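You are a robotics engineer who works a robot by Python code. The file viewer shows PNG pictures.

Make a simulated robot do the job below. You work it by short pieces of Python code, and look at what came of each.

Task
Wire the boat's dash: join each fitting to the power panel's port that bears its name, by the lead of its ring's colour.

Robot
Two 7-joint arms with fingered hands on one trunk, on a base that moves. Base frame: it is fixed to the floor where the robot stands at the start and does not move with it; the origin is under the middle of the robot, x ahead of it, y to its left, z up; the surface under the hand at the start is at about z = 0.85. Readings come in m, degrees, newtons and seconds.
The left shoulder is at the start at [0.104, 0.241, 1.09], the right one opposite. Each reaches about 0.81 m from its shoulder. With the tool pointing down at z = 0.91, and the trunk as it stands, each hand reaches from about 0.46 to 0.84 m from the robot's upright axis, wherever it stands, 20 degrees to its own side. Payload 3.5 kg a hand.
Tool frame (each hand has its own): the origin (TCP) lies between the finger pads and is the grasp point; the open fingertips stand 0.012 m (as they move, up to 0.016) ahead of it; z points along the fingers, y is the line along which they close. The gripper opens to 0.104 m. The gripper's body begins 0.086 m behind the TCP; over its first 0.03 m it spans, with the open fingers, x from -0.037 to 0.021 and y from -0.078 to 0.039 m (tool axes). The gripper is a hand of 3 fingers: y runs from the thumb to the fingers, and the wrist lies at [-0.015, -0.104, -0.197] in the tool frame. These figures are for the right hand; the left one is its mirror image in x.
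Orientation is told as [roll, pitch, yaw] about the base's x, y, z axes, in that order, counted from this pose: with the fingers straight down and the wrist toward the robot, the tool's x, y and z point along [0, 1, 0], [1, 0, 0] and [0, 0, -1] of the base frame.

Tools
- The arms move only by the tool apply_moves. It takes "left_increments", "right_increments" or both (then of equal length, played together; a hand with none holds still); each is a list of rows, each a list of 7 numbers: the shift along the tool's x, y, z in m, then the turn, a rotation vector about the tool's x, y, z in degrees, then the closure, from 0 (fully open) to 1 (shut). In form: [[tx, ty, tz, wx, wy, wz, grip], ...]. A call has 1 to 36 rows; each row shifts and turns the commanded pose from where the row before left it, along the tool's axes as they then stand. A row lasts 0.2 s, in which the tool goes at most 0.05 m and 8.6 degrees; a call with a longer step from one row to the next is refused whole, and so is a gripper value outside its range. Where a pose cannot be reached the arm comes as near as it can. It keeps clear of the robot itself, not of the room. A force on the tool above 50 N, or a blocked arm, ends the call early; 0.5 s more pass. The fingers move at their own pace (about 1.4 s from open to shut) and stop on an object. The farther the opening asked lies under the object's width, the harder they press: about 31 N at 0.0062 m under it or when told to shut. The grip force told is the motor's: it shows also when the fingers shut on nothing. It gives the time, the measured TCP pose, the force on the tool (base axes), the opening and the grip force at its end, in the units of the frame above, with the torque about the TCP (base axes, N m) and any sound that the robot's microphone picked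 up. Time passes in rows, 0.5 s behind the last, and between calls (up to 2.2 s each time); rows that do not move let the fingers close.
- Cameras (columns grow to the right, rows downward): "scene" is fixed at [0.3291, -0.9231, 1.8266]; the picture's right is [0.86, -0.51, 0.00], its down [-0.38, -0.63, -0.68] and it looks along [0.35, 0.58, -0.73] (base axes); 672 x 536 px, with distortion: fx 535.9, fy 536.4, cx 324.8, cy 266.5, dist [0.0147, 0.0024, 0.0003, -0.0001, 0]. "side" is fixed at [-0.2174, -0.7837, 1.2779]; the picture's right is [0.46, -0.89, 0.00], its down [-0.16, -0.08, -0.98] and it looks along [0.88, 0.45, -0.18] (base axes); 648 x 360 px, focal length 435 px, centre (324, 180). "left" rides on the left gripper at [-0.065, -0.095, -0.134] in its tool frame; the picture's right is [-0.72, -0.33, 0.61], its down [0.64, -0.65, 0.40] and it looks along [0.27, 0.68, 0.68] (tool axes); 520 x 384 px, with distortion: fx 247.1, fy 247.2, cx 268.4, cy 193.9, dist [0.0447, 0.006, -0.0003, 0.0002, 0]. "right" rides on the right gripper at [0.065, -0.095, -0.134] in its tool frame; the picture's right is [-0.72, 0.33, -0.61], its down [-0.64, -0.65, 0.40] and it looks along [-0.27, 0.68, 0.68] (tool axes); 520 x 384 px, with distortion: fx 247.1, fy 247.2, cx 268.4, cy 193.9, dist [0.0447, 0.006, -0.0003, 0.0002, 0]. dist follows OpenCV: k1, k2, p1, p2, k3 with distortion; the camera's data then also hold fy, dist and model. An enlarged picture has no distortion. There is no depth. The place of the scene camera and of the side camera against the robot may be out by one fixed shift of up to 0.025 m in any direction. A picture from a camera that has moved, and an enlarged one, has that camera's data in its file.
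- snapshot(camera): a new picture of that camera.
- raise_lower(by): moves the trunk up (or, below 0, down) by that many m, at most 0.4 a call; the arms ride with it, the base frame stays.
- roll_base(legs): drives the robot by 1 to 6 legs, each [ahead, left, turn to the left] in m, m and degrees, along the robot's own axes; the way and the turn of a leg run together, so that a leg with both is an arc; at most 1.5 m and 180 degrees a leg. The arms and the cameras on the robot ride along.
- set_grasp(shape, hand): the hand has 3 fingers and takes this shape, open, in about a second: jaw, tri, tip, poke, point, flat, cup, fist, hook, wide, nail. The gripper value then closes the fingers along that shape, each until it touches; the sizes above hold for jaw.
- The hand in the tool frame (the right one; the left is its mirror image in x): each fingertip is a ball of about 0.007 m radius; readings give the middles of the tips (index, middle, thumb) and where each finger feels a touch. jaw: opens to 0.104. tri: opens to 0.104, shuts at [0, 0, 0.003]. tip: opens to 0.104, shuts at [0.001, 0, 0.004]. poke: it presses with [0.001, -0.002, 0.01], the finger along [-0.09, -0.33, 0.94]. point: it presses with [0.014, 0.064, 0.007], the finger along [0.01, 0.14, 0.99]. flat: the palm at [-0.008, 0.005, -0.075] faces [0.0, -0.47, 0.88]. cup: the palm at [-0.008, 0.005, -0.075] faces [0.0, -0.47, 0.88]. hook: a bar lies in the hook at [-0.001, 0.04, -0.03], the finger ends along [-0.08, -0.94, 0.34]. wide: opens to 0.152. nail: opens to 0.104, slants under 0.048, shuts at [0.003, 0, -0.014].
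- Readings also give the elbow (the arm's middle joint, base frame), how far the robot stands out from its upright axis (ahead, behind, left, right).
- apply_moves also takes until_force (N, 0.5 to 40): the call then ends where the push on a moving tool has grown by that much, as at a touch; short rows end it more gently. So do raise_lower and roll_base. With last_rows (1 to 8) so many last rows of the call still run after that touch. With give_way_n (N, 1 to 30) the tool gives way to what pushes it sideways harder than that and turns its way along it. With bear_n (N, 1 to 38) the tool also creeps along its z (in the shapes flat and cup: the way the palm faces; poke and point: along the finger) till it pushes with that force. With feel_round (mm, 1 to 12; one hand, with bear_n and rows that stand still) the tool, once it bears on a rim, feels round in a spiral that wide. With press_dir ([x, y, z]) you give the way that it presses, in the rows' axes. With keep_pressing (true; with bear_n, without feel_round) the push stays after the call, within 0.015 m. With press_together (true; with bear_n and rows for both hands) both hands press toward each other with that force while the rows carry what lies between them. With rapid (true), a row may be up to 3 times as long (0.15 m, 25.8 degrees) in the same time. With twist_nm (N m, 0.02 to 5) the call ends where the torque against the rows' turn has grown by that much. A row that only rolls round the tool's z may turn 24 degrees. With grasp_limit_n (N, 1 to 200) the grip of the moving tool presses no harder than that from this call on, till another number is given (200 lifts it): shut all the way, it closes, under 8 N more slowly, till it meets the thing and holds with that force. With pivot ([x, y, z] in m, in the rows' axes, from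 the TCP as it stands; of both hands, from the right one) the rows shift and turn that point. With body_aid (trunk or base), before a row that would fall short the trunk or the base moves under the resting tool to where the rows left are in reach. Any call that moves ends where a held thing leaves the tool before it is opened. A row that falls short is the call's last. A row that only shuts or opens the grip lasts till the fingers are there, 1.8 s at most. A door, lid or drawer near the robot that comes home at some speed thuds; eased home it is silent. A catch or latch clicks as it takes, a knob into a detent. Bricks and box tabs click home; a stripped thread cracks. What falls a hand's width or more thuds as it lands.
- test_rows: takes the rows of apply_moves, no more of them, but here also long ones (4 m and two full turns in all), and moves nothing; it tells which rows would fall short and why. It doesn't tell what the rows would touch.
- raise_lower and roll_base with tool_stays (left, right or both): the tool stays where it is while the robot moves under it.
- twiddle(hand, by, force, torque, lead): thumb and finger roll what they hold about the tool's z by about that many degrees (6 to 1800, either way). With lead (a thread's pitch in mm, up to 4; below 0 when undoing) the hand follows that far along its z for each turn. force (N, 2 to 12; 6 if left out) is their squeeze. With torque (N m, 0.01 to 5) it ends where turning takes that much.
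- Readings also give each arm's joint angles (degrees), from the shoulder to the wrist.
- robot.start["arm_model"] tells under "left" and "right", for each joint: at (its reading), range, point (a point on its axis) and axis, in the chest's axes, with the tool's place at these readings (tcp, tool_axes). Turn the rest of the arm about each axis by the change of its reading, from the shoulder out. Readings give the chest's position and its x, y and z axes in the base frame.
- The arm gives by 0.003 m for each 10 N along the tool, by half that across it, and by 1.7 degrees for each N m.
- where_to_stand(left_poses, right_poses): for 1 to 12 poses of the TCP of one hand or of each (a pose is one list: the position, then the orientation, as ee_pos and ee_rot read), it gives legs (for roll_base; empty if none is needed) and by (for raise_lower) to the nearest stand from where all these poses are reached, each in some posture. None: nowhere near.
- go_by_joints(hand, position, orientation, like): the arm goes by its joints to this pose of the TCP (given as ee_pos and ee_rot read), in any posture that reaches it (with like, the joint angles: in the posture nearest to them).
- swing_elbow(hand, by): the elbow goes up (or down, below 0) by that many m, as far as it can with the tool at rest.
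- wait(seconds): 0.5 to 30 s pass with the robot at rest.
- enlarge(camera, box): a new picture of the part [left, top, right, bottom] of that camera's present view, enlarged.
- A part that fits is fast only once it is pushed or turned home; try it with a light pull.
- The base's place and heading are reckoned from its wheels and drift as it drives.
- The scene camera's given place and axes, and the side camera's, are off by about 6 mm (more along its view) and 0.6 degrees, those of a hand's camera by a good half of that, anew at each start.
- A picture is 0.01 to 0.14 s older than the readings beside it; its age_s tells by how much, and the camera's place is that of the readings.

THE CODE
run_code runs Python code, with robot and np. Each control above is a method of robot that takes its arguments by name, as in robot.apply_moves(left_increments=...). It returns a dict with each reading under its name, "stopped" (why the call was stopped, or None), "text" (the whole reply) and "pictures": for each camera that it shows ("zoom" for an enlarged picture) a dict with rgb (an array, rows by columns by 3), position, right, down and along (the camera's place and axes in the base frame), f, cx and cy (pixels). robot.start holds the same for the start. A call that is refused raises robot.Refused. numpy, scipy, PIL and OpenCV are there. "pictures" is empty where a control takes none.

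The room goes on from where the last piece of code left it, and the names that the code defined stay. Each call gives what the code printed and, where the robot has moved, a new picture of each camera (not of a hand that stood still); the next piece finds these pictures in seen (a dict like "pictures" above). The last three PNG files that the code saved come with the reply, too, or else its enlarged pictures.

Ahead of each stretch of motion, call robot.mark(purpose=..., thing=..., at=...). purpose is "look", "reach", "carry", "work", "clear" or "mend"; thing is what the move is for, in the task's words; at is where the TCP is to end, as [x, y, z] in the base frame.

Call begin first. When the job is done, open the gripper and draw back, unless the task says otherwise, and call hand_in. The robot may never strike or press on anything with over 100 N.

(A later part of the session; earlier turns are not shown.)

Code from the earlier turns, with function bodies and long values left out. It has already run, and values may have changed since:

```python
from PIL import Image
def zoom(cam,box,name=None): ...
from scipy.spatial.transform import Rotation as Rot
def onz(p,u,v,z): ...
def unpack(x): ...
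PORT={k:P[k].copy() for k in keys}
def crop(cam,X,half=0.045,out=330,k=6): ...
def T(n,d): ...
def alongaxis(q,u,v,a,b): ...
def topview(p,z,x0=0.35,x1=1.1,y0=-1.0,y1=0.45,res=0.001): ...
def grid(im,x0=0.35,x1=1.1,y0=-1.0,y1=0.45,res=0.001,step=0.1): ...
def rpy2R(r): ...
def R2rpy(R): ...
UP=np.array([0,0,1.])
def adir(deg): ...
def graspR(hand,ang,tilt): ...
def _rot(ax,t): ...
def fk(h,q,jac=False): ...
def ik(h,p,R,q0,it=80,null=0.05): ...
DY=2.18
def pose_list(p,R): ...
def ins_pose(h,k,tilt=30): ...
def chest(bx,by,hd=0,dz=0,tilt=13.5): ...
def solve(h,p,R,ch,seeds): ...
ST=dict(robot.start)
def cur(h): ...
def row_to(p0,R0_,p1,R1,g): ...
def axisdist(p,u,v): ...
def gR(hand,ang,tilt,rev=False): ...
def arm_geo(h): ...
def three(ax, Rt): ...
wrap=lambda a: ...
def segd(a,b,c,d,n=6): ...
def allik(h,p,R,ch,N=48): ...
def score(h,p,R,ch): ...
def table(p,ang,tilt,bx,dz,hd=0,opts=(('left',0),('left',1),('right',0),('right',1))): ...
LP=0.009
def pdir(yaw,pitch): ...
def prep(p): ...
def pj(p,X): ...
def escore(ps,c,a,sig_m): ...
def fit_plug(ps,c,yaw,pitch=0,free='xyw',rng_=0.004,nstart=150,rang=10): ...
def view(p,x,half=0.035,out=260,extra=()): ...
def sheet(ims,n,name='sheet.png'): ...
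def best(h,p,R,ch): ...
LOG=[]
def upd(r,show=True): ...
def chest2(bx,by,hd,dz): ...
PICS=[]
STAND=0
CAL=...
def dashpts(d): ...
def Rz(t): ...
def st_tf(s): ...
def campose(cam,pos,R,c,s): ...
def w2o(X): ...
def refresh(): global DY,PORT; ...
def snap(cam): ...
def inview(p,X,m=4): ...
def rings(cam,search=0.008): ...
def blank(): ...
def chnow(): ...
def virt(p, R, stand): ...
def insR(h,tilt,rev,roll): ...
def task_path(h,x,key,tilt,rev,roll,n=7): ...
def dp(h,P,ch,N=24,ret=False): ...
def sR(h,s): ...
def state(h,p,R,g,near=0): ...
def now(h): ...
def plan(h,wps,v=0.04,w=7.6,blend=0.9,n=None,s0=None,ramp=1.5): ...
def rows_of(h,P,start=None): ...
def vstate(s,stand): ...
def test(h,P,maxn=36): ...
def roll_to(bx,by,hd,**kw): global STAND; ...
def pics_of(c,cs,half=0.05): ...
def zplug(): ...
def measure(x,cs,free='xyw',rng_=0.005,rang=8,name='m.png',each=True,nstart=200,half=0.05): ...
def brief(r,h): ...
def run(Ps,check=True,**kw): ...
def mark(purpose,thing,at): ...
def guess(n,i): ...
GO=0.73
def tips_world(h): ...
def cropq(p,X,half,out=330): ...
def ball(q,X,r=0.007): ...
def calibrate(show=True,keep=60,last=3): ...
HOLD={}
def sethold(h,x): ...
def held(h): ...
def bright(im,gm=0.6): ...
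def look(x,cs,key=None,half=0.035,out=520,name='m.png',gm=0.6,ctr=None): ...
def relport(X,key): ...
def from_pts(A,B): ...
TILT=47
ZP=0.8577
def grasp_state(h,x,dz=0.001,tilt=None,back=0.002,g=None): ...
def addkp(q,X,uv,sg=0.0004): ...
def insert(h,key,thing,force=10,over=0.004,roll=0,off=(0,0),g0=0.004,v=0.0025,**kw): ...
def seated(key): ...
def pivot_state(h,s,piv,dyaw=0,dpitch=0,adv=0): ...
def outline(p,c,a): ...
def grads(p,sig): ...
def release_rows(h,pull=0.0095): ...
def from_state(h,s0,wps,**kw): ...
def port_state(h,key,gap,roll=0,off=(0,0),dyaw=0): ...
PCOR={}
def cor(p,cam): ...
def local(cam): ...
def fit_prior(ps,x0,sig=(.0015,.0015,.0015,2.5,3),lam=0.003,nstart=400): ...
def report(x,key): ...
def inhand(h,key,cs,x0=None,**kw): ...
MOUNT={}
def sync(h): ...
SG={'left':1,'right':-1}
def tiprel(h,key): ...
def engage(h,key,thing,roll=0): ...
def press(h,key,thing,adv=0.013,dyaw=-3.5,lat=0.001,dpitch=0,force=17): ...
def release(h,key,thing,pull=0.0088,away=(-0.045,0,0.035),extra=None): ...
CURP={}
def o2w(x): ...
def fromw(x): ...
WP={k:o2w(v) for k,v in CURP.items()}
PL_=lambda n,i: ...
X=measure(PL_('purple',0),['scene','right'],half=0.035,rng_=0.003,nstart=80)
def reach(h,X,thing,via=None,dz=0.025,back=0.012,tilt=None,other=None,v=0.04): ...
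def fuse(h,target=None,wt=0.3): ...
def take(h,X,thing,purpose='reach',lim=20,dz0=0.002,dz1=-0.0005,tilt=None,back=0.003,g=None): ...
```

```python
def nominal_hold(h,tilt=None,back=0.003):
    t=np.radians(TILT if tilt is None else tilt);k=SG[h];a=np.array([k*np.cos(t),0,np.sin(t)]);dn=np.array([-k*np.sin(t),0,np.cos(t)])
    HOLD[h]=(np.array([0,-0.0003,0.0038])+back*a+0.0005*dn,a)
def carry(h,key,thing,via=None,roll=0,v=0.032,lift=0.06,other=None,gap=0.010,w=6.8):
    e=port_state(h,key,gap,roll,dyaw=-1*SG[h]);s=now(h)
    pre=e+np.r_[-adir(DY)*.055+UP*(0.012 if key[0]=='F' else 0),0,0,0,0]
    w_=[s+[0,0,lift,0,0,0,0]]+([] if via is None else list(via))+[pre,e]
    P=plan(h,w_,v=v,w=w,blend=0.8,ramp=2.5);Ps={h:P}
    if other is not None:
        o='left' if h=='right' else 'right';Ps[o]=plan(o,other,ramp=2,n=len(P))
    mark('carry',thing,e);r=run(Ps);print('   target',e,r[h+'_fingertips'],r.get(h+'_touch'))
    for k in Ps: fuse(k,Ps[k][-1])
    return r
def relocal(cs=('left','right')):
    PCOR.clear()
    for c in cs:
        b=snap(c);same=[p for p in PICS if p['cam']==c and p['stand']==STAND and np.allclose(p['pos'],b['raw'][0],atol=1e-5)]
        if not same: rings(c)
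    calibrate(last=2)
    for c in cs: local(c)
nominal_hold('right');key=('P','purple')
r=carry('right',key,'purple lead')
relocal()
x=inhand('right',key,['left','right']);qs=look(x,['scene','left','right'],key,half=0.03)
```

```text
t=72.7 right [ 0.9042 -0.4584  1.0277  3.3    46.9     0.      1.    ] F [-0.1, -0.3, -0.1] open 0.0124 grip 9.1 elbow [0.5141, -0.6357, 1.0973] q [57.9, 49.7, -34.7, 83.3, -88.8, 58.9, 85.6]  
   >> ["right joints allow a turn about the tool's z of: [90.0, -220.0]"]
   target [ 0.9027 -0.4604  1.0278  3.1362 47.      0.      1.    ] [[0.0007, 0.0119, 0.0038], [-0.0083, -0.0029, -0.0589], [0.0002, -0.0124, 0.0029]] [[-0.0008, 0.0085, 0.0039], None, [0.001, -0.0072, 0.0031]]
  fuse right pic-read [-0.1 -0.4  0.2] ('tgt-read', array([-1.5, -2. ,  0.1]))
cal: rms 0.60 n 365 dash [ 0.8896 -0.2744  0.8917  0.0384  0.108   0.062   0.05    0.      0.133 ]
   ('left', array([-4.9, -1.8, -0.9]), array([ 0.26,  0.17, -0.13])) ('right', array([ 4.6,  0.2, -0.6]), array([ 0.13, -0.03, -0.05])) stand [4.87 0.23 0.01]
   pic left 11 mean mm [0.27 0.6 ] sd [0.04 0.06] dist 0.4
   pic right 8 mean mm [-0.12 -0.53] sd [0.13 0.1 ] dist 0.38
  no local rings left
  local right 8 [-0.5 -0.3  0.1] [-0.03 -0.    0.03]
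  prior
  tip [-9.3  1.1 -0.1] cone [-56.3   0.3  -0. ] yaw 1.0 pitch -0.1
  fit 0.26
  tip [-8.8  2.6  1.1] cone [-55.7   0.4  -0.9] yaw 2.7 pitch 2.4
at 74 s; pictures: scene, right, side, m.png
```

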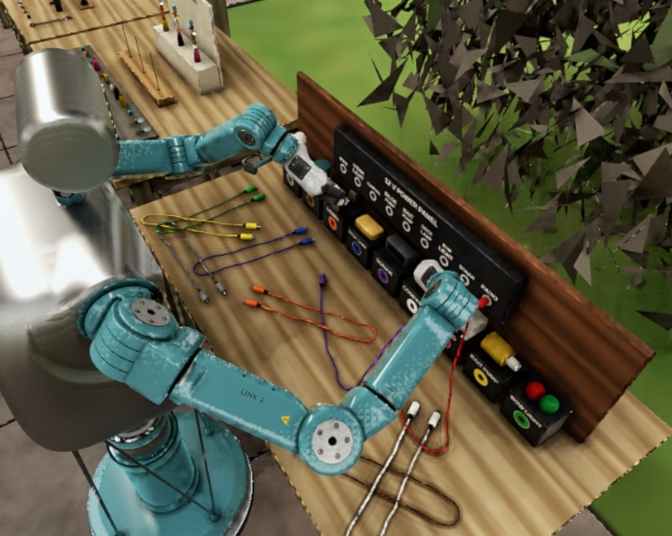

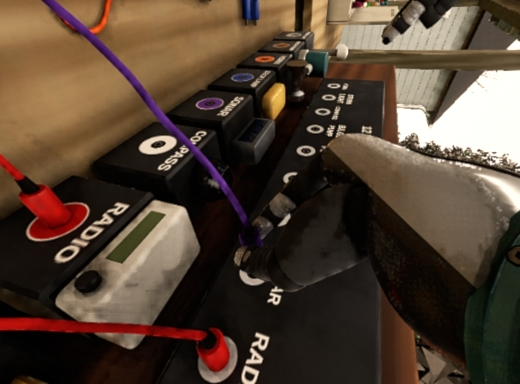

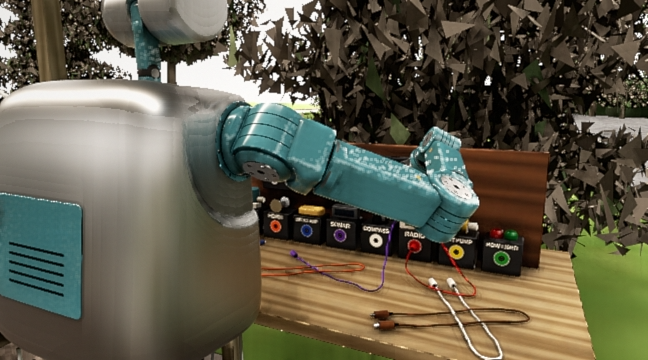

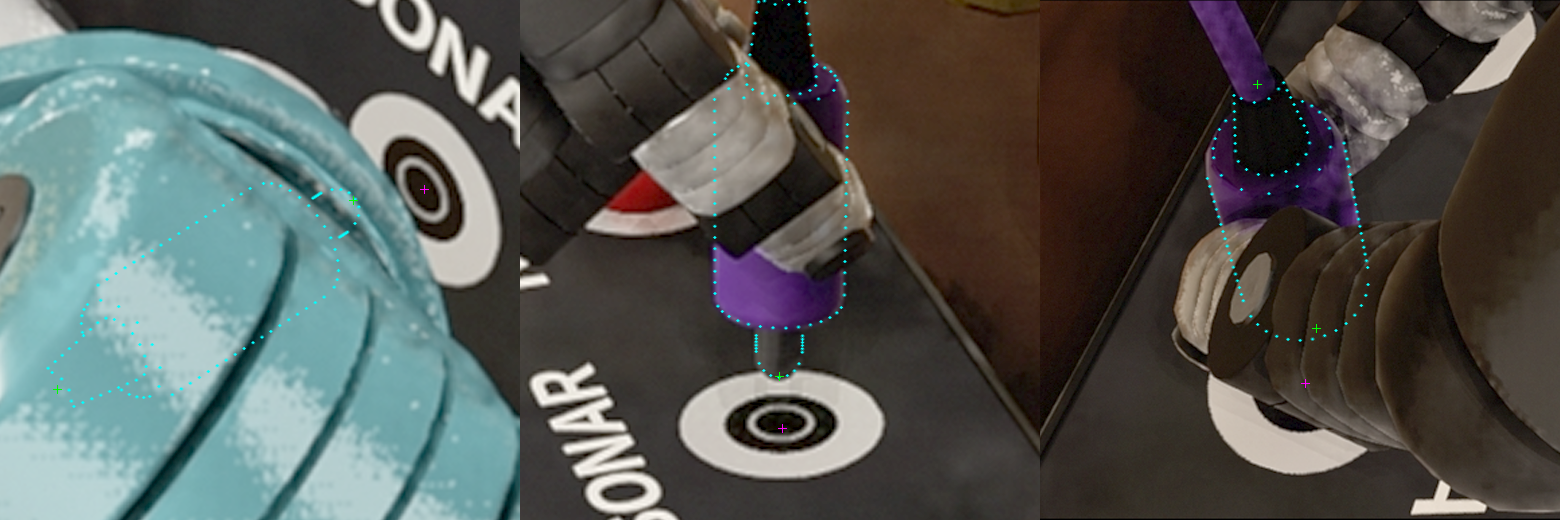

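```python
def survey(h,key,cs=None,x0=None,show=None,**kw):
    cs=['left','right'] if cs is None else cs
    for it in range(3):
        relocal([c for c in cs if c in('left','right')]);ok=all(np.allclose(snap(c)['raw'][0],PCOR[c][0],atol=1e-5) for c in PCOR)
        if ok: break
    x=inhand(h,key,cs,x0=x0,**kw);qs=look(x,cs if show is None else show,key,half=0.03);return x,qs
x,qs=survey('right',key)
```

```text
cal: rms 0.59 n 387 dash [ 0.8895 -0.2744  0.8917  0.0384  0.108   0.062   0.05    0.      0.133 ]
   ('left', array([-4.9, -1.9, -0.9]), array([ 0.27,  0.17, -0.13])) ('right', array([ 4.6,  0.2, -0.6]), array([ 0.13, -0.03, -0.05])) stand [4.9  0.3  0.01]
   pic right 8 mean mm [-0.13 -0.55] sd [0.14 0.11] dist 0.38
   pic left 11 mean mm [0.12 0.47] sd [0.03 0.06] dist 0.4
  local left 11 [ 0.1  0.2 -0. ] [ 0.01 -0.02  0.02]
  local right 8 [-0.5 -0.3  0.1] [-0.02  0.    0.03]
  prior
  tip [-9.2  1.2 -0.1] cone [-56.2   0.4  -0. ] yaw 1.0 pitch -0.1
  fit 0.25
  tip [-8.4  2.8  1.1] cone [-55.3   0.7  -1.1] yaw 2.6 pitch 2.6
at 74 s; pictures: m.png
```

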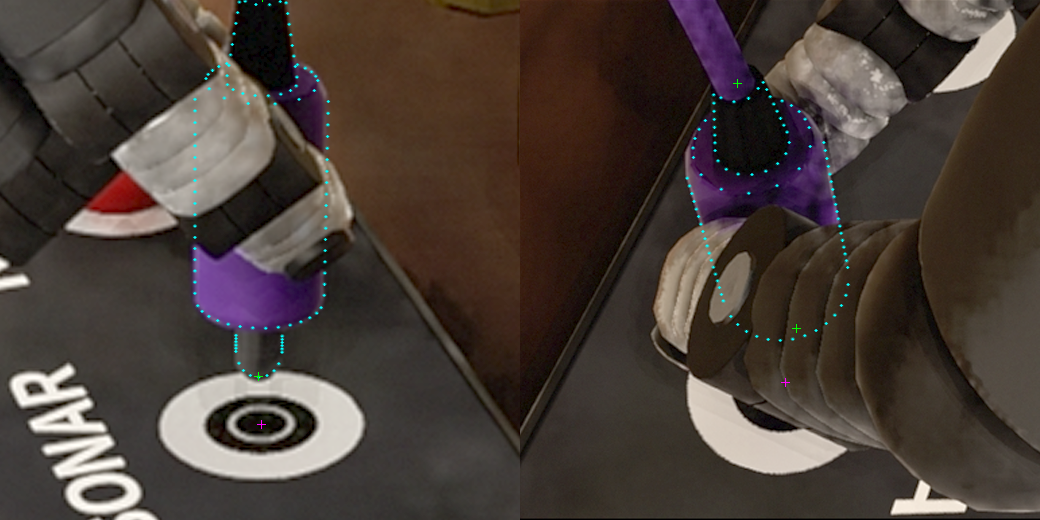

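```python
x[3]-=0.8
fuse('right');sethold('right',x);print(HOLD['right'])
r=engage('right',key,'purple lead')
def engaged(h,key,cs=None,depth=0.003):
    x0=seated(key);x0[:3]-=adir(DY)*(LP-depth);return survey(h,key,cs,x0=x0,sig=(.002,.001,.001,2.5,2.5))
x,qs=engaged('right',key)
```

```text
fuse right pic-read [0.1 0.2 0. ] 
(array([-0.0023,  0.0006,  0.0069]), array([-0.7147,  0.0155,  0.6992]))
t=75.4 right [ 0.9161 -0.4603  1.0293  2.6    44.2    -0.1     1.    ] F [-3.7, 0.0, 0.1] open 0.0133 grip 17.8 elbow [0.5295, -0.6239, 1.1059] q [61.9, 46.9, -36.2, 77.4, -89.1, 62.3, 85.4]  
   >> ["right joints allow a turn about the tool's z of: [90.0, -220.0]"]
tip rel. port [3.8 0.5 1.1] [[0.0013, 0.0121, 0.0032], [-0.0083, -0.0029, -0.0589], [0.0007, -0.0111, 0.0024]] [-0.01, 0.03, -0.01]
cal: rms 0.58 n 423 dash [ 0.8896 -0.2744  0.8917  0.0384  0.1081  0.062   0.05    0.      0.1331]
   ('left', array([-4.9, -1.8, -1. ]), array([ 0.27,  0.17, -0.13])) ('right', array([ 4.6,  0.2, -0.8]), array([ 0.13, -0.03, -0.05])) stand [4.74 0.4  0.  ]
   pic left 10 mean mm [0.19 0.04] sd [0.16 0.12] dist 0.38
   pic right 8 mean mm [-0.12 -0.97] sd [0.09 0.09] dist 0.36
  local left 10 [-0.2  0.5 -0. ] [-0.03  0.02  0.  ]
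  local right 8 [-0.6  0.1  0. ] [-0.01  0.05  0.03]
  prior
  tip [ 2.7  0.1 -0. ] cone [-44.3   0.1  -0. ] yaw -0.0 pitch 0.0
  fit 0.27
  tip [ 2.3  0.  -0. ] cone [-44.6  -1.6   1. ] yaw 1.9 pitch -1.2
at 75 s; pictures: scene, right, side, m.png
```

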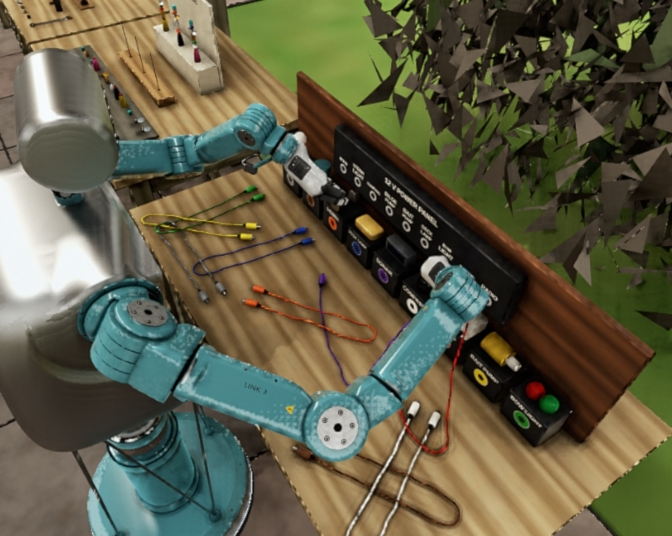

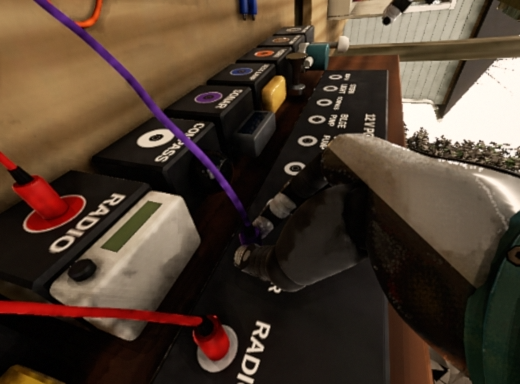

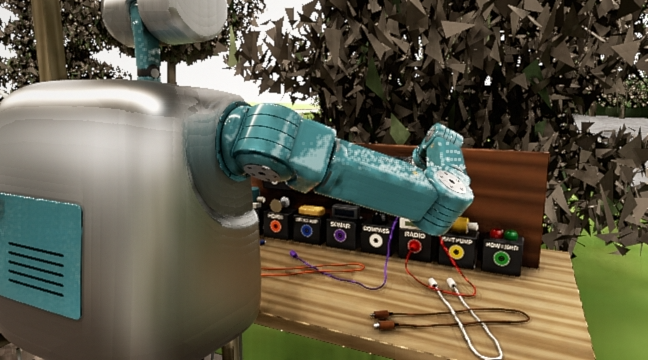

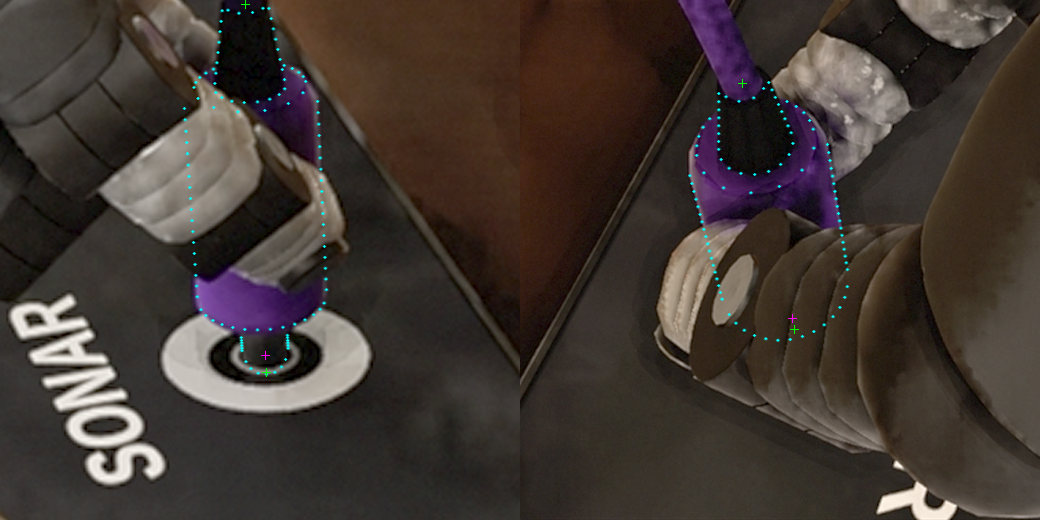

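```python
def home(h,key,thing,away=(-0.045,0,0.035),extra=None,**kw):
    r=press(h,key,thing,**kw)
    if 'snap' in r['text']:
        F=-np.array(r[h+'_wrist_force'])@adir(DY)
        r=release(h,key,thing,pull=float(np.clip(F*0.0005+0.0012,0.003,0.011)),away=away,extra=extra);fuse(h);return True
    print('NO SNAP');return False
ok=home('right',key,'purple lead',adv=0.014,dyaw=-1.5,lat=0.0007,dpitch=0.8,away=(-0.07,0.02,0.04))
qs=look(seated(key),['left','right'],key,half=0.03,name='seat.png')
b=snap('scene');c=onz(b,323,280,ZP);X=measure(np.r_[c,55,0],['scene'],half=0.035,rng_=0.006,rang=20,nstart=300)
```

```text
t=77.0 right [ 0.9254 -0.4594  1.0288  4.5    45.     -0.2     1.    ] F [-16.0, 2.2, 0.8] open 0.0117 grip 20.0 elbow [0.5396, -0.6129, 1.104] q [63.6, 44.8, -36.3, 72.7, -87.9, 63.7, 80.6]  
   >> ["right joints allow a turn about the tool's z of: [90.0, -220.0]", 'heard: snap']
[-0.03, 0.05, 0.03] [[0.0013, 0.0121, 0.0032], [-0.0083, -0.0029, -0.0589], [0.0037, -0.0116, 0.0018]]
t=79.7 right [ 0.8508 -0.4458  1.0685  4.3    45.     -0.2     0.73  ] F [-0.2, -1.0, -0.8] open 0.0289 grip 0.0 elbow [0.4921, -0.6596, 1.1153] q [56.2, 56.5, -31.8, 98.3, -88.7, 62.2, 97.6]  
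   >> ["right joints allow a turn about the tool's z of: [90.0, -220.0]"]
  fuse right pic-read [ 0.4 -0.1 -0.8] 
  all ['scene'] [ 0.7672 -0.1879  0.8577 50.2883  0.    ] 0.52
at 80 s; pictures: scene, right, side, seat.png, m.png
```

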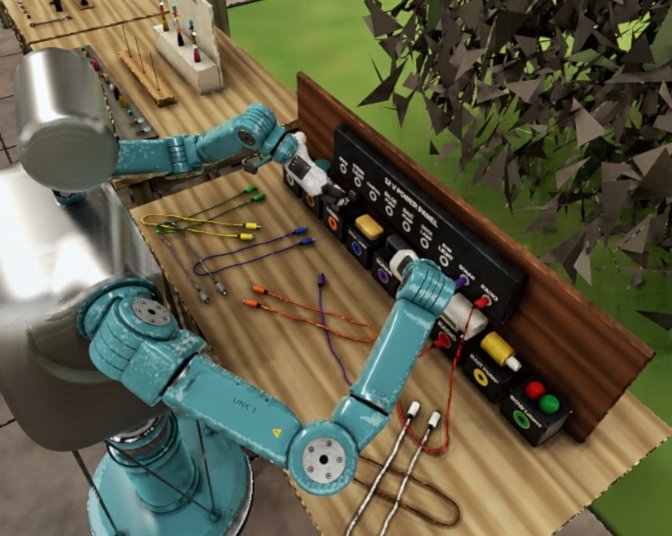

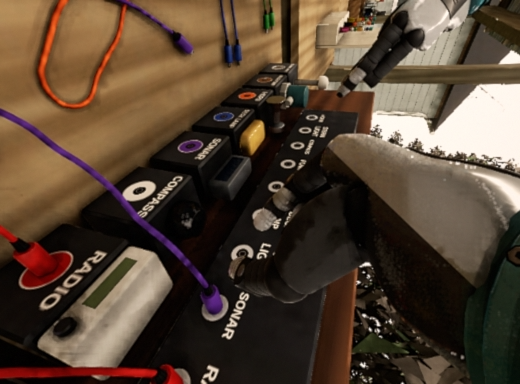

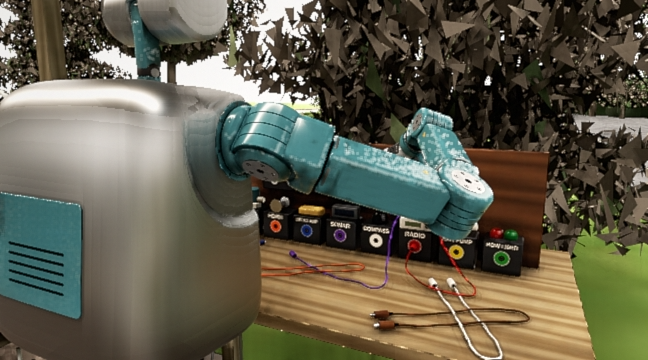

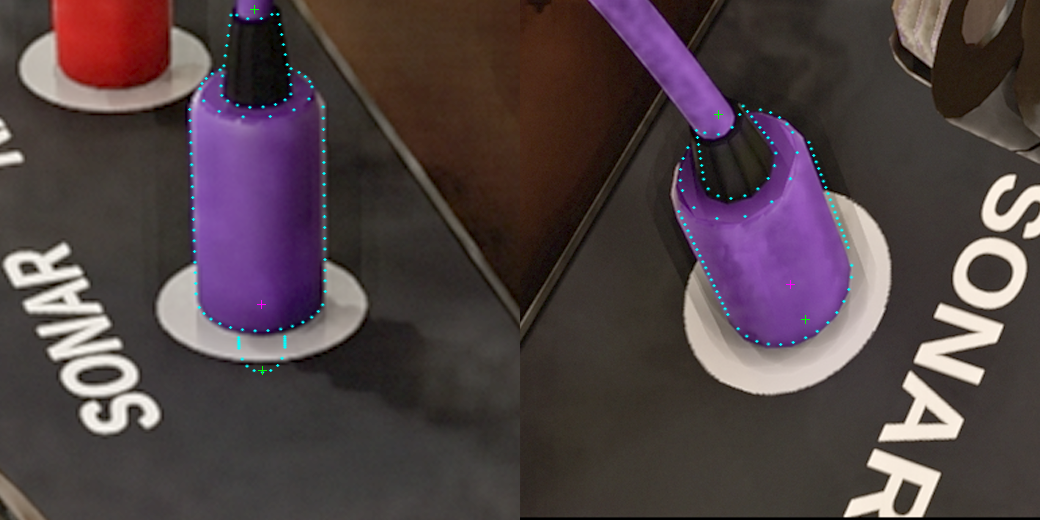

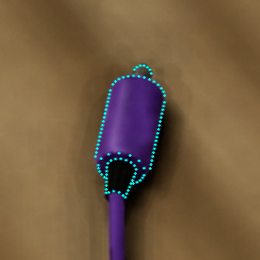

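```python
def pick(h,X,thing,via=None,other=None,tilt=None,g=None,**kw):
    r=reach(h,X,thing,via=via,other=other,tilt=tilt);fuse(h,grasp_state(h,X,dz=0.025,back=0.012,tilt=tilt))
    if other is not None: fuse('left' if h=='right' else 'right')
    ps=pics_of(X[:3],[h],0.035);y,s=fit_plug(ps,X[:3],X[3],X[4],rng_=0.004,rang=8,nstart=150);d=y[:3]-X[:3]
    print('  own camera: along %.1f across %.1f yaw %.1f score %.2f'%(d@adir(X[3])*1e3,d@np.cross(UP,adir(X[3]))*1e3,y[3]-X[3],s));sheet([view(ps[0],y)],1,'pre.png')
    if np.linalg.norm(d)>0.005 or abs(y[3]-X[3])>5: print('CHECK');return False
    X=X.copy();X[:2]+=0.25*d[:2]
    r=take(h,X,thing,tilt=tilt,g=g,**kw);fuse(h);nominal_hold(h,tilt)
    ft=np.array(r[h+'_fingertips']);gap=ft[0,1]-ft[2,1];t=r.get(h+'_touch')
    ok=0.021<gap<0.029 and t is not None and t[0] is not None and t[2] is not None
    if not ok: print('GRIP?',gap)
    return ok
key=('F','purple');s=now('right')
if pick('right',X,'purple lead',via=[s+[-.04,.07,-.01,12,0,0,0]]):
    r=carry('right',key,'purple lead',lift=0.04)
    x,qs=survey('right',key)
```

```text
t=82.1 right [ 0.7591 -0.1962  0.8841 50.5    47.1     0.2     0.73  ] F [0.5, 0.2, -0.3] open 0.0289 grip 0.0 elbow [0.5323, -0.5362, 1.0182] q [47.9, 28.0, -48.8, 85.9, -83.9, 65.5, 56.1]  
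   >> ["right joints allow a turn about the tool's z of: [80.0, -180.0]"]
   target [ 0.7573 -0.1988  0.8854 50.2883 47.      0.      0.73  ]
  fuse right pic-read [-0.9 -1.2  0.7] ('tgt-read', array([-1.8, -2.6,  1.3]))
  own camera: along -0.1 across 0.7 yaw 0.7 score 0.47
t=84.6 right [ 0.7624 -0.1911  0.8603 50.4    47.1     0.2     1.    ] F [-1.0, -0.4, 0.4] open 0.0107 grip 20.0 elbow [0.5313, -0.5263, 1.0093] q [47.1, 25.7, -49.6, 81.3, -84.2, 64.3, 52.2]  
   >> ["right joints allow a turn about the tool's z of: [90.0, -180.0]"]
   target [ 0.7629 -0.1917  0.8599 50.2883 47.      0.      1.    ] [[0.0012, 0.0099, 0.0026], [-0.0093, -0.004, -0.0511], [0.0006, -0.0135, 0.0034]] [[-0.001, 0.0064, 0.0035], None, [0.0004, -0.0083, 0.0034]] [0.02, 0.0, -0.03]
  fuse right pic-read [ 0.1 -0.2  0.3] 
t=87.3 right [ 0.8452 -0.2767  0.8968  3.3    47.2    -0.1     1.    ] F [0.6, 0.3, -0.5] open 0.0105 grip 19.4 elbow [0.5011, -0.5613, 1.0046] q [41.0, 32.7, -42.9, 97.9, -126.4, 45.0, 110.6]  
   >> ["right joints allow a turn about the tool's z of: [60.0, -90.0]"]
   target [ 0.8461 -0.2765  0.8948  3.1989 47.      0.      1.    ] [[0.0012, 0.0099, 0.0026], [-0.0079, -0.0017, -0.0582], [0.0006, -0.0135, 0.0034]] [[0.0013, 0.0062, 0.0035], None, [0.0003, -0.0073, 0.0035]]
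  fuse right pic-read [ 0.7  0.1 -0.5] ('tgt-read', array([ 0.9,  0.2, -2. ]))
cal: rms 0.58 n 447 dash [ 0.8896 -0.2744  0.8918  0.0383  0.1081  0.062   0.05    0.      0.1331]
   ('left', array([-4.9, -1.8, -1. ]), array([ 0.26,  0.18, -0.13])) ('right', array([ 4.6,  0.2, -0.9]), array([ 0.13, -0.04, -0.05])) stand [4.64 0.4  0.01]
   pic left 8 mean mm [0.22 0.14] sd [0.11 0.08] dist 0.34
   pic right 4 mean mm [-0.12 -0.28] sd [0.07 0.24] dist 0.37
  local left 8 [-0.2  0.4 -0. ] [-0.02  0.01  0.01]
  local right 4 [-0.3 -0.3 -0.1] [0.02 0.05 0.02]
  prior
  tip [-10.5  -0.    1.2] cone [-57.5  -0.9   1.1] yaw 1.0 pitch 0.2
  fit 0.22
  tip [-9.9 -0.3  1.6] cone [-56.9  -1.7   0.6] yaw 1.6 pitch 1.3
at 87 s; pictures: scene, right, side, pre.png, m.png
```

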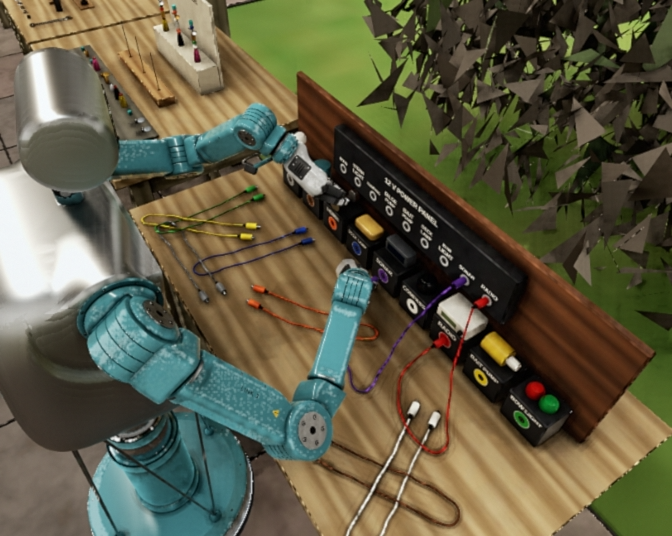

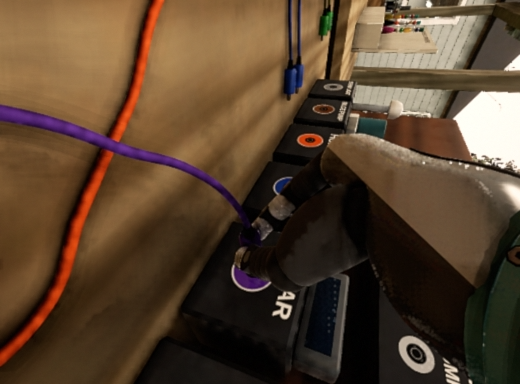

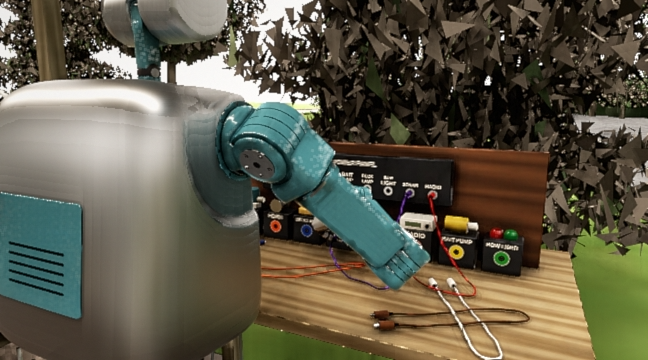

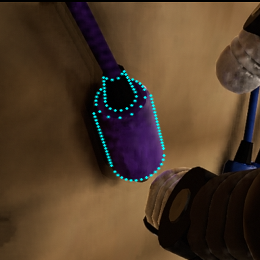

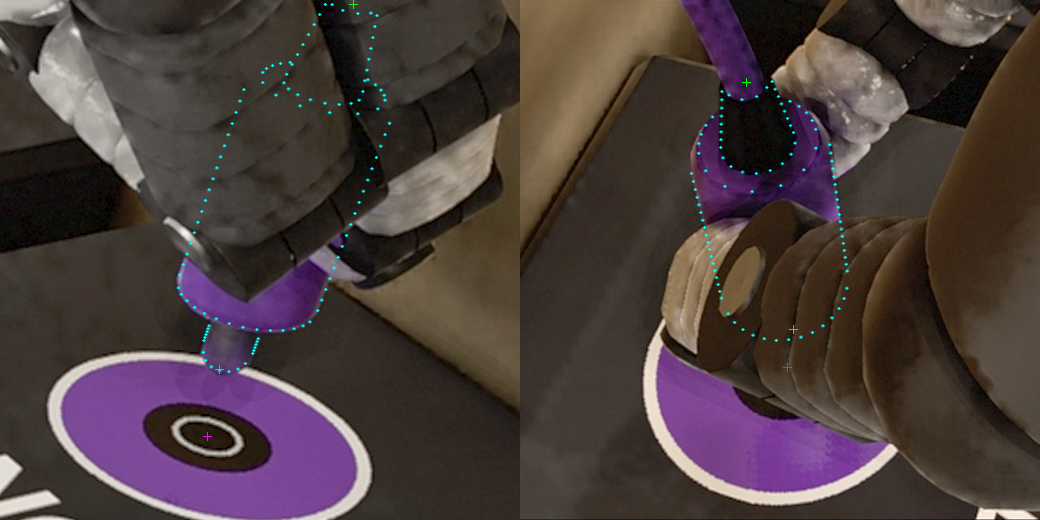

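```python
def plug_in(h,key,thing,x,away=(-0.045,0,0.035),extra=None,roll=0):
    fuse(h);sethold(h,x)
    r=engage(h,key,thing,roll)
    if r['stopped']: print('ENGAGE STOPPED');return False
    ok=home(h,key,thing,adv=0.0135,dyaw=-2.5,lat=0.0008,away=away,extra=extra)
    return ok
ok=plug_in('right',key,'purple lead',x,away=(-0.07,-0.04,0.16))
qs=look(seated(key),['scene','left','right'],key,half=0.03,name='seat.png')
p=zoom('scene',[170,170,460,410]);Image.fromarray(p['rgb']).save('s.png')
```

```text
fuse right pic-read [0.2 0.  0.3] 
t=88.8 right [ 0.8595 -0.2746  0.8955  3.4    46.     -0.1     1.    ] F [-6.4, -0.3, -0.2] open 0.0106 grip 20.4 elbow [0.5099, -0.553, 1.01] q [43.4, 31.0, -43.2, 93.5, -123.6, 45.6, 108.1]  
   >> ["right joints allow a turn about the tool's z of: [60.0, -90.0]"]
tip rel. port [3.7 1.3 0.3] [[0.0012, 0.0099, 0.0026], [-0.0079, -0.0017, -0.0582], [0.0008, -0.0136, 0.0036]] [0.02, 0.01, 0.04]
t=90.5 right [ 0.8679 -0.2748  0.8962  6.     45.3     0.5     1.    ] F [-16.3, 1.2, 2.4] open 0.0107 grip 20.0 elbow [0.519, -0.5518, 1.0155] q [45.7, 30.6, -43.6, 89.0, -116.4, 45.7, 101.1]  
   >> ["right joints allow a turn about the tool's z of: [70.0, -90.0]", 'heard: snap']
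[0.02, 0.04, 0.0] [[0.0012, 0.0099, 0.0026], [-0.0079, -0.0017, -0.0582], [0.0024, -0.013, 0.003]]
t=93.8 right [ 0.7956 -0.3176  1.0538  5.6    45.8     0.2     0.73  ] F [0.5, -0.5, 0.6] open 0.0324 grip 0.1 elbow [0.5074, -0.6199, 1.0696] q [51.3, 45.7, -33.6, 118.9, -111.9, 63.9, 122.6]  
   >> ["right joints allow a turn about the tool's z of: [60.0, -250.0]"]
  fuse right pic-read [-0.9 -1.9 -0.6]
at 94 s; pictures: scene, right, side, seat.png, s.png
```

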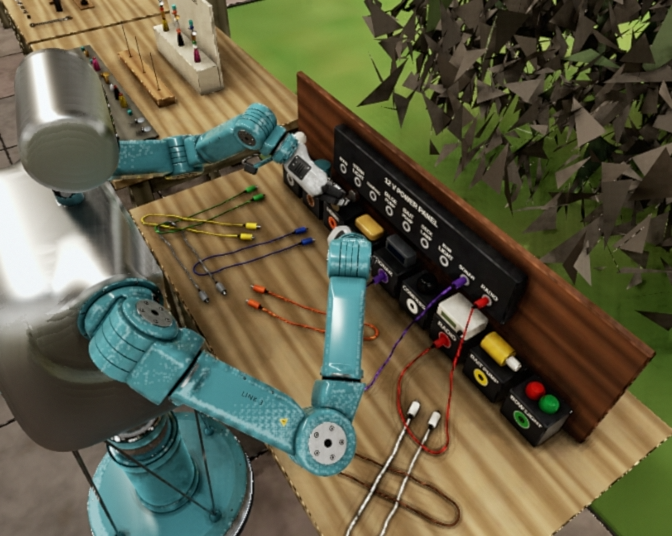

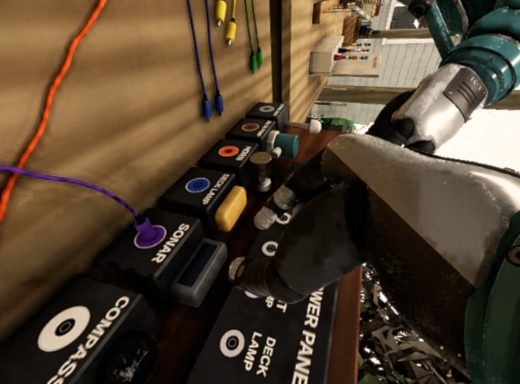

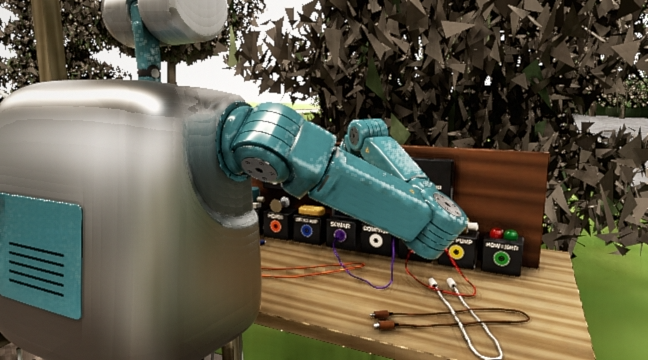

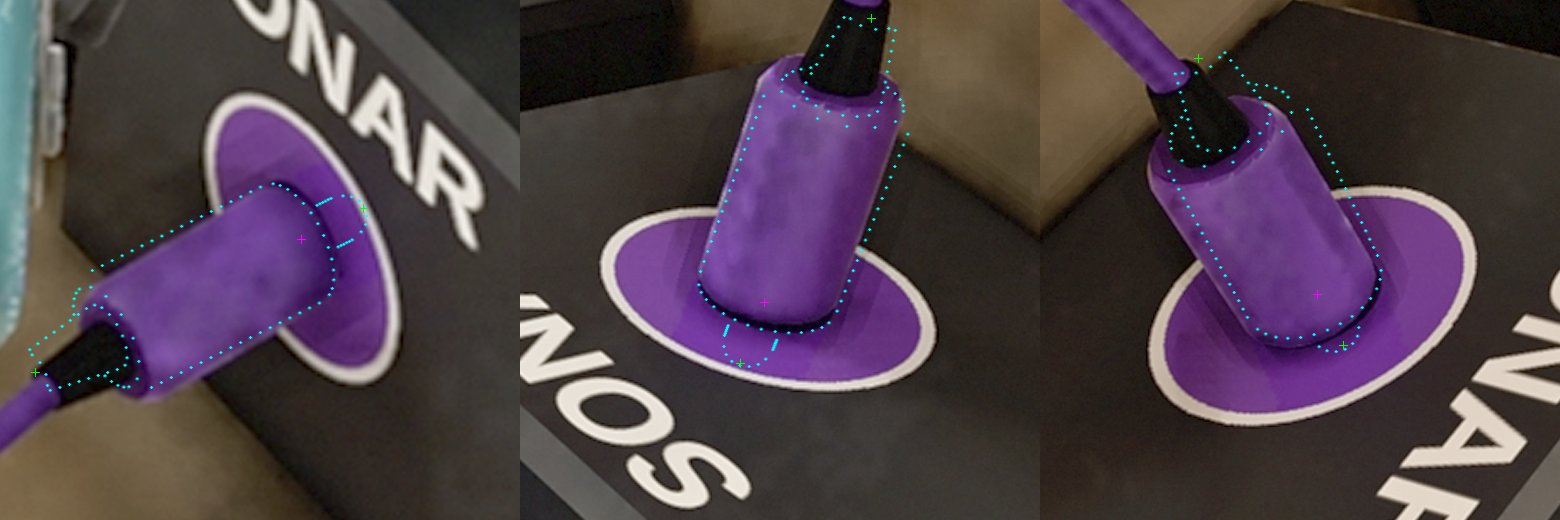

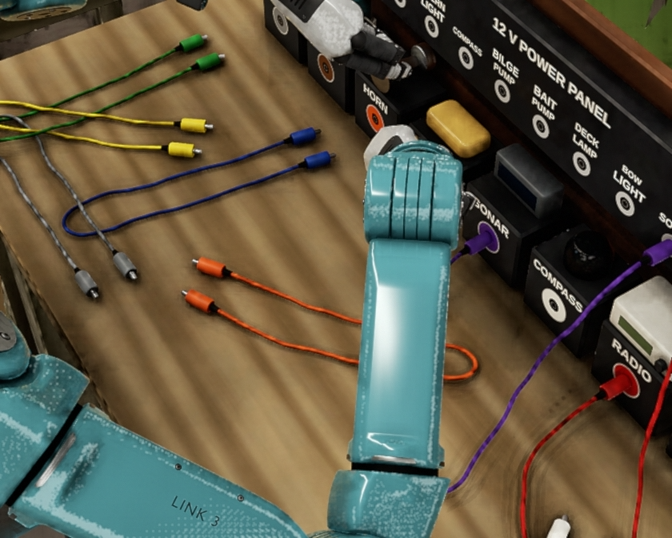

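```python
relocal()
ims=[]
for k,cs in((('F','purple'),['scene','left','right']),(('F','red'),['scene','left']),(('P','purple'),['scene','left']),(('P','red'),['scene','left'])):
    x0=seated(k);ps=pics_of(x0[:3],cs,0.03);x,s=fit_prior(ps,x0,sig=(.0015,.001,.001,3,3),lam=0.001);print(k,round(s,2));report(x,k)
    for p in ps:
        q=cropq(p,PORT[k],0.016,300);ims.append(bright(q['rgb']))
sheet(ims,5)
print([l['text'].split('\n')[-1] for l in LOG[-3:]])
```

```text
cal: rms 0.58 n 479 dash [ 0.8896 -0.2743  0.8918  0.0384  0.108   0.062   0.05    0.      0.1331]
   ('left', array([-4.9, -1.8, -0.9]), array([ 0.27,  0.18, -0.13])) ('right', array([ 4.6,  0.1, -0.8]), array([ 0.13, -0.03, -0.05])) stand [ 4.67  0.59 -0.  ]
   pic left 9 mean mm [-0.22  0.66] sd [0.08 0.05] dist 0.4
   pic right 7 mean mm [-0.02 -0.28] sd [0.16 0.4 ] dist 0.41
  local left 9 [0.2 0.4 0.1] [-0.02 -0.05  0.01]
  local right 7 [-0.1  1.  -0.2] [-0.02  0.02 -0.07]
('F', 'purple') 0.4
  tip [8.8 0.2 0.2] cone [-38.1  -2.4  -0.9] yaw 3.1 pitch 1.3
('F', 'red') 0.41
  tip [ 9.  -0.2  0.2] cone [-38.    0.2   0. ] yaw -0.5 pitch 0.2
('P', 'purple') 0.45
  tip [ 9.2  0.5 -0.5] cone [-37.8  -0.2   0.3] yaw 0.9 pitch -1.0
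('P', 'red') 0.5
  tip [ 9.3  0.3 -0.2] cone [-37.7   0.2   0.2] yaw 0.2 pitch -0.4
['chest axes: [[0.9922, 0.0349, -0.1195], [-0.0351, 0.9994, 0.0], [0.1194, 0.0041, 0.9928]]', 'heard: snap', 'chest axes: [[0.9921, 0.035, -0.1207], [-0.0352, 0.9994, 0.0], [0.1206, 0.0043, 0.9927]]']
at 94 s; pictures: sheet.png
```

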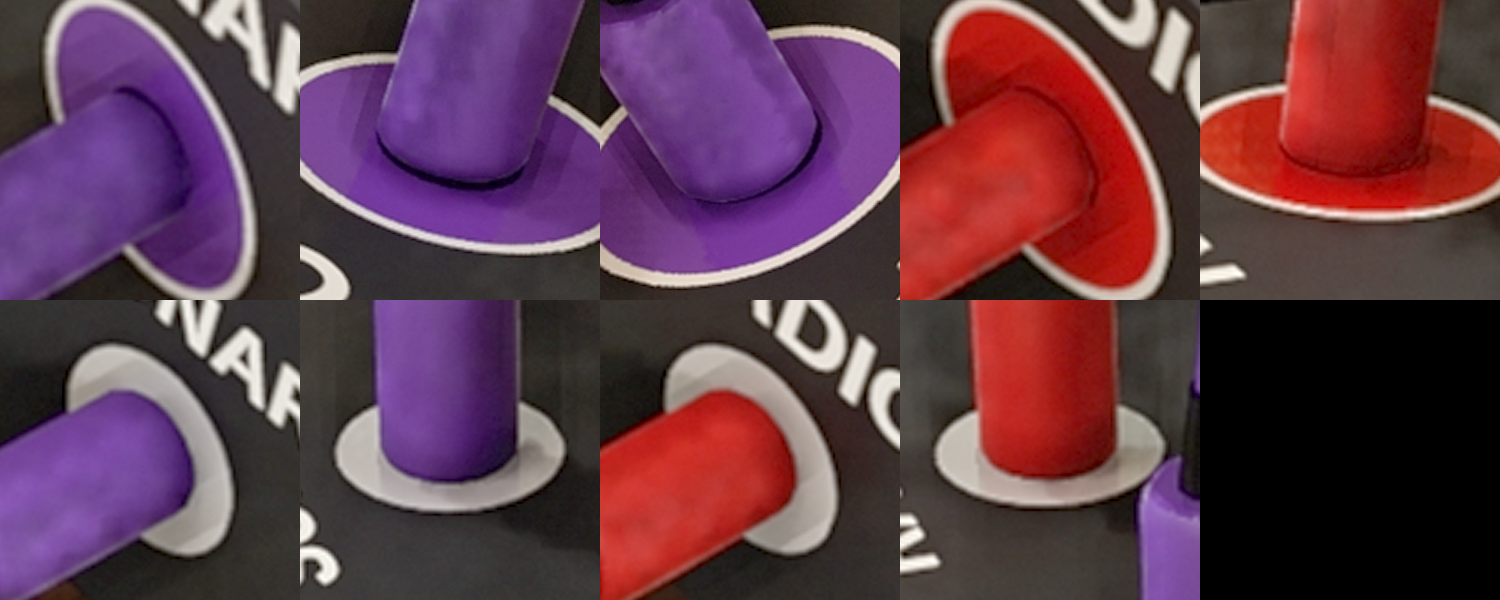

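```python
XB1=measure(PL_('blue',1),['scene','right'],half=0.035,rng_=0.003,nstart=80,each=False,name='b1.png')
XB0=measure(PL_('blue',0),['scene','right'],half=0.035,rng_=0.003,nstart=80,each=False,name='b0.png')
XO0=measure(PL_('orange',0),['scene'],half=0.035,rng_=0.005,rang=15,nstart=200,name='o.png');XO1=measure(PL_('orange',1),['scene'],half=0.035,rng_=0.005,rang=15,nstart=200,name='o.png')
LP_=np.array([0.78,0.17,1.12,-3,47,0,GO])
def dry(h,seq,park=None):
    W=[]
    for X,key in seq:
        nominal_hold(h);g=grasp_state(h,X);e=port_state(h,key,-0.012)
        W+=[g+[0,0,.06,0,0,0,0],g,g+[0,0,.06,0,0,0,0],e+np.r_[-adir(DY)*.08,0,0,0,0],e,e+np.r_[-adir(DY)*.06+UP*.04,0,0,0,0]]
    P=plan(h,W,blend=0,v=0.08,w=15);P=P[np.unique(np.round(np.linspace(0,len(P)-1,min(36,len(P)))).astype(int))];kw={h+'_increments':rows_of(h,P)}
    if park is not None:
        o='left' if h=='right' else 'right';kw[o+'_increments']=rows_of(o,[park]*len(P))
    return robot.test_rows(**kw)['text'].split('fingertips')[0]
print(dry('right',[(XB1,('F','blue')),(XB0,('P','blue'))],LP_))
print(dry('right',[(XO1,('F','orange'))],LP_))
print(dry('right',[(XO0,('P','orange'))],LP_))
```

```text
all ['scene', 'right'] [ 0.8031 -0.0538  0.8577 -6.4974  0.    ] 0.46
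  all ['scene', 'right'] [ 0.8079 -0.0101  0.8577 -6.4448  0.    ] 0.45
  all ['scene'] [  0.6262  -0.138    0.8577 126.7423   0.    ] 0.5
  all ['scene'] [  0.5959  -0.1731   0.8577 117.8776   0.    ] 0.47
right hand would fall short: row 5, 6, 12 (row 5: joint 5, 7 at its end (1 is at the shoulder); short by 0.047 m and 2.0 degrees; another posture of the arm reaches the last pose; with body_aid the robot looks for a place from which the rows are in reach)
left 
every row is in reach
left 
every row is in reach
left
at 94 s; pictures: scene, side, b1.png, b0.png, o.png
```

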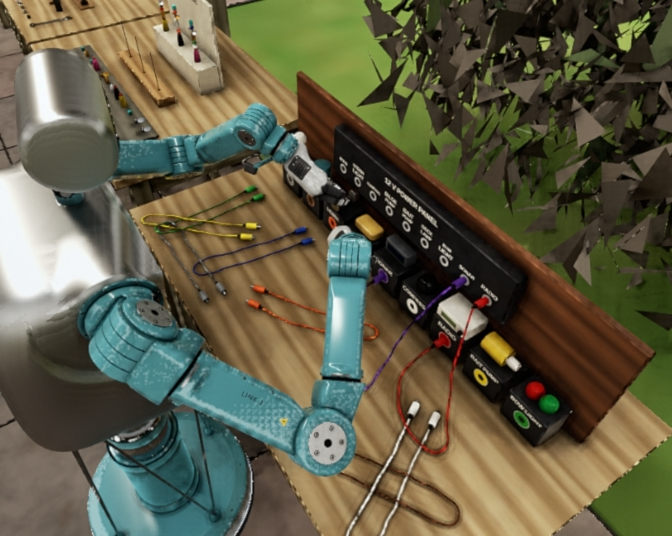

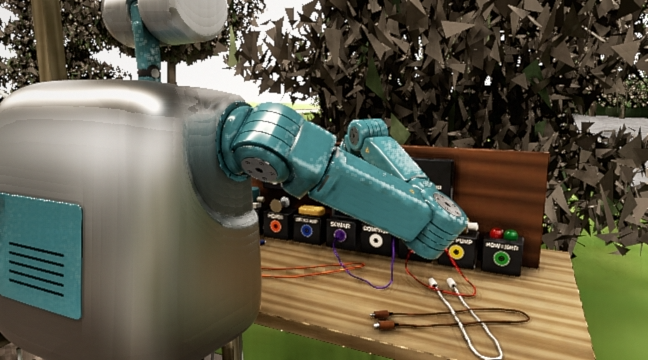

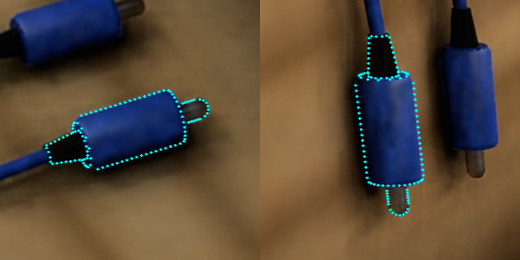

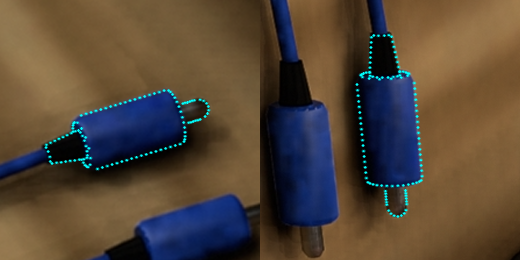

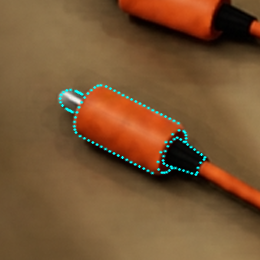

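```python
RP_=np.array([0.77,-0.50,1.12,5,47,0,GO])
t1=dry('left',[(XB1,('F','blue'))]);t2=dry('left',[(XB0,('P','blue'))],RP_);print(t1,t2)
assert 'every row' in t1
key=('F','blue');s=now('left')
if pick('left',XB1,'blue lead',via=[s+[-.02,.06,-.05,0,0,0,0]]):
    r=carry('left',key,'blue lead',lift=0.04)
    x,qs=survey('left',key,cs=['scene','left','right'])
```

```text
every row is in reach
left  every row is in reach
left 
t=95.9 left [ 0.7885 -0.0539  0.8857 -6.2    47.2    -0.1     0.73  ] F [0.0, 0.1, -0.4] open 0.0266 grip 0.0 elbow [0.4501, 0.2441, 1.0112] q [38.3, 40.2, -47.5, 105.8, 59.7, -40.7, -72.6]  
   >> ["left joints allow a turn about the tool's z of: [220.0, -70.0]"]
   target [ 0.7884 -0.0529  0.8854 -6.4974 47.      0.      0.73  ]
  fuse left pic-read [-0.6  1.  -1. ] ('tgt-read', array([-0.1,  1. , -0.3]))
  own camera: along -1.5 across 1.5 yaw -0.1 score 0.54
t=98.0 left [ 0.797  -0.0534  0.8599 -6.7    47.     -0.1     1.    ] F [-0.4, -0.6, 1.1] open 0.0152 grip 8.9 elbow [0.4537, 0.2375, 1.0076] q [38.4, 38.6, -49.2, 100.0, 63.0, -37.5, -78.5]  
   >> ["left joints allow a turn about the tool's z of: [220.0, -70.0]"]
   target [ 0.797  -0.0535  0.8599 -6.4974 47.      0.      1.    ] [[-0.0012, 0.0109, 0.0026], [0.0075, -0.0029, -0.0518], [0.0004, -0.0131, 0.0021]] [[-0.0014, 0.0079, 0.0045], None, [0.0001, -0.0079, 0.002]] [-0.01, -0.02, -0.03]
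  fuse left pic-read [ 0.2  0.3 -0. ] 
t=100.0 left [ 0.8432 -0.1677  0.8968  1.4    46.6     0.1     1.    ] F [0.0, -0.4, -0.5] open 0.0157 grip 8.9 elbow [0.5107, 0.1279, 0.992] q [45.6, 15.4, -49.9, 91.3, 35.1, -48.5, -55.6]  
   >> ["left joints allow a turn about the tool's z of: [120.0, -50.0]"]
   target [ 0.842  -0.1682  0.8949  1.2027 47.      0.      1.    ] [[-0.0009, 0.0119, 0.003], [0.0077, -0.0028, -0.0587], [0.0004, -0.0131, 0.0021]] [[-0.0007, 0.0075, 0.0029], None, [-0.0002, -0.0082, 0.0015]]
  fuse left pic-read [ 0.3  1.2 -1.6] ('tgt-read', array([-1.2, -0.5, -1.9]))
cal: rms 0.59 n 493 dash [ 0.8897 -0.2743  0.8918  0.0385  0.108   0.062   0.05    0.      0.1331]
   ('left', array([-4.8, -1.9, -0.9]), array([ 0.28,  0.2 , -0.13])) ('right', array([ 4.6,  0.1, -0.6]), array([ 0.13, -0.03, -0.05])) stand [ 4.71  0.6  -0.  ]
   pic left 3 mean mm [-0.91 -0.63] sd [0.27 0.09] dist 0.48
   pic right 4 mean mm [ 0.09 -0.41] sd [0.13 0.17] dist 0.3
  no local rings left
  local right 4 [ 0.1  0.5 -0.2] [ 0.01  0.01 -0.02]
  prior
  tip [-9.1  0.8  0.6] cone [-56.1   1.6   0.8] yaw -0.9 pitch -0.3
  fit 0.16
  tip [-8.7 -0.6  0.9] cone [-55.6   2.1  -0.2] yaw -3.3 pitch 1.3
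at 100 s; pictures: scene, left, side, pre.png, m.png
```

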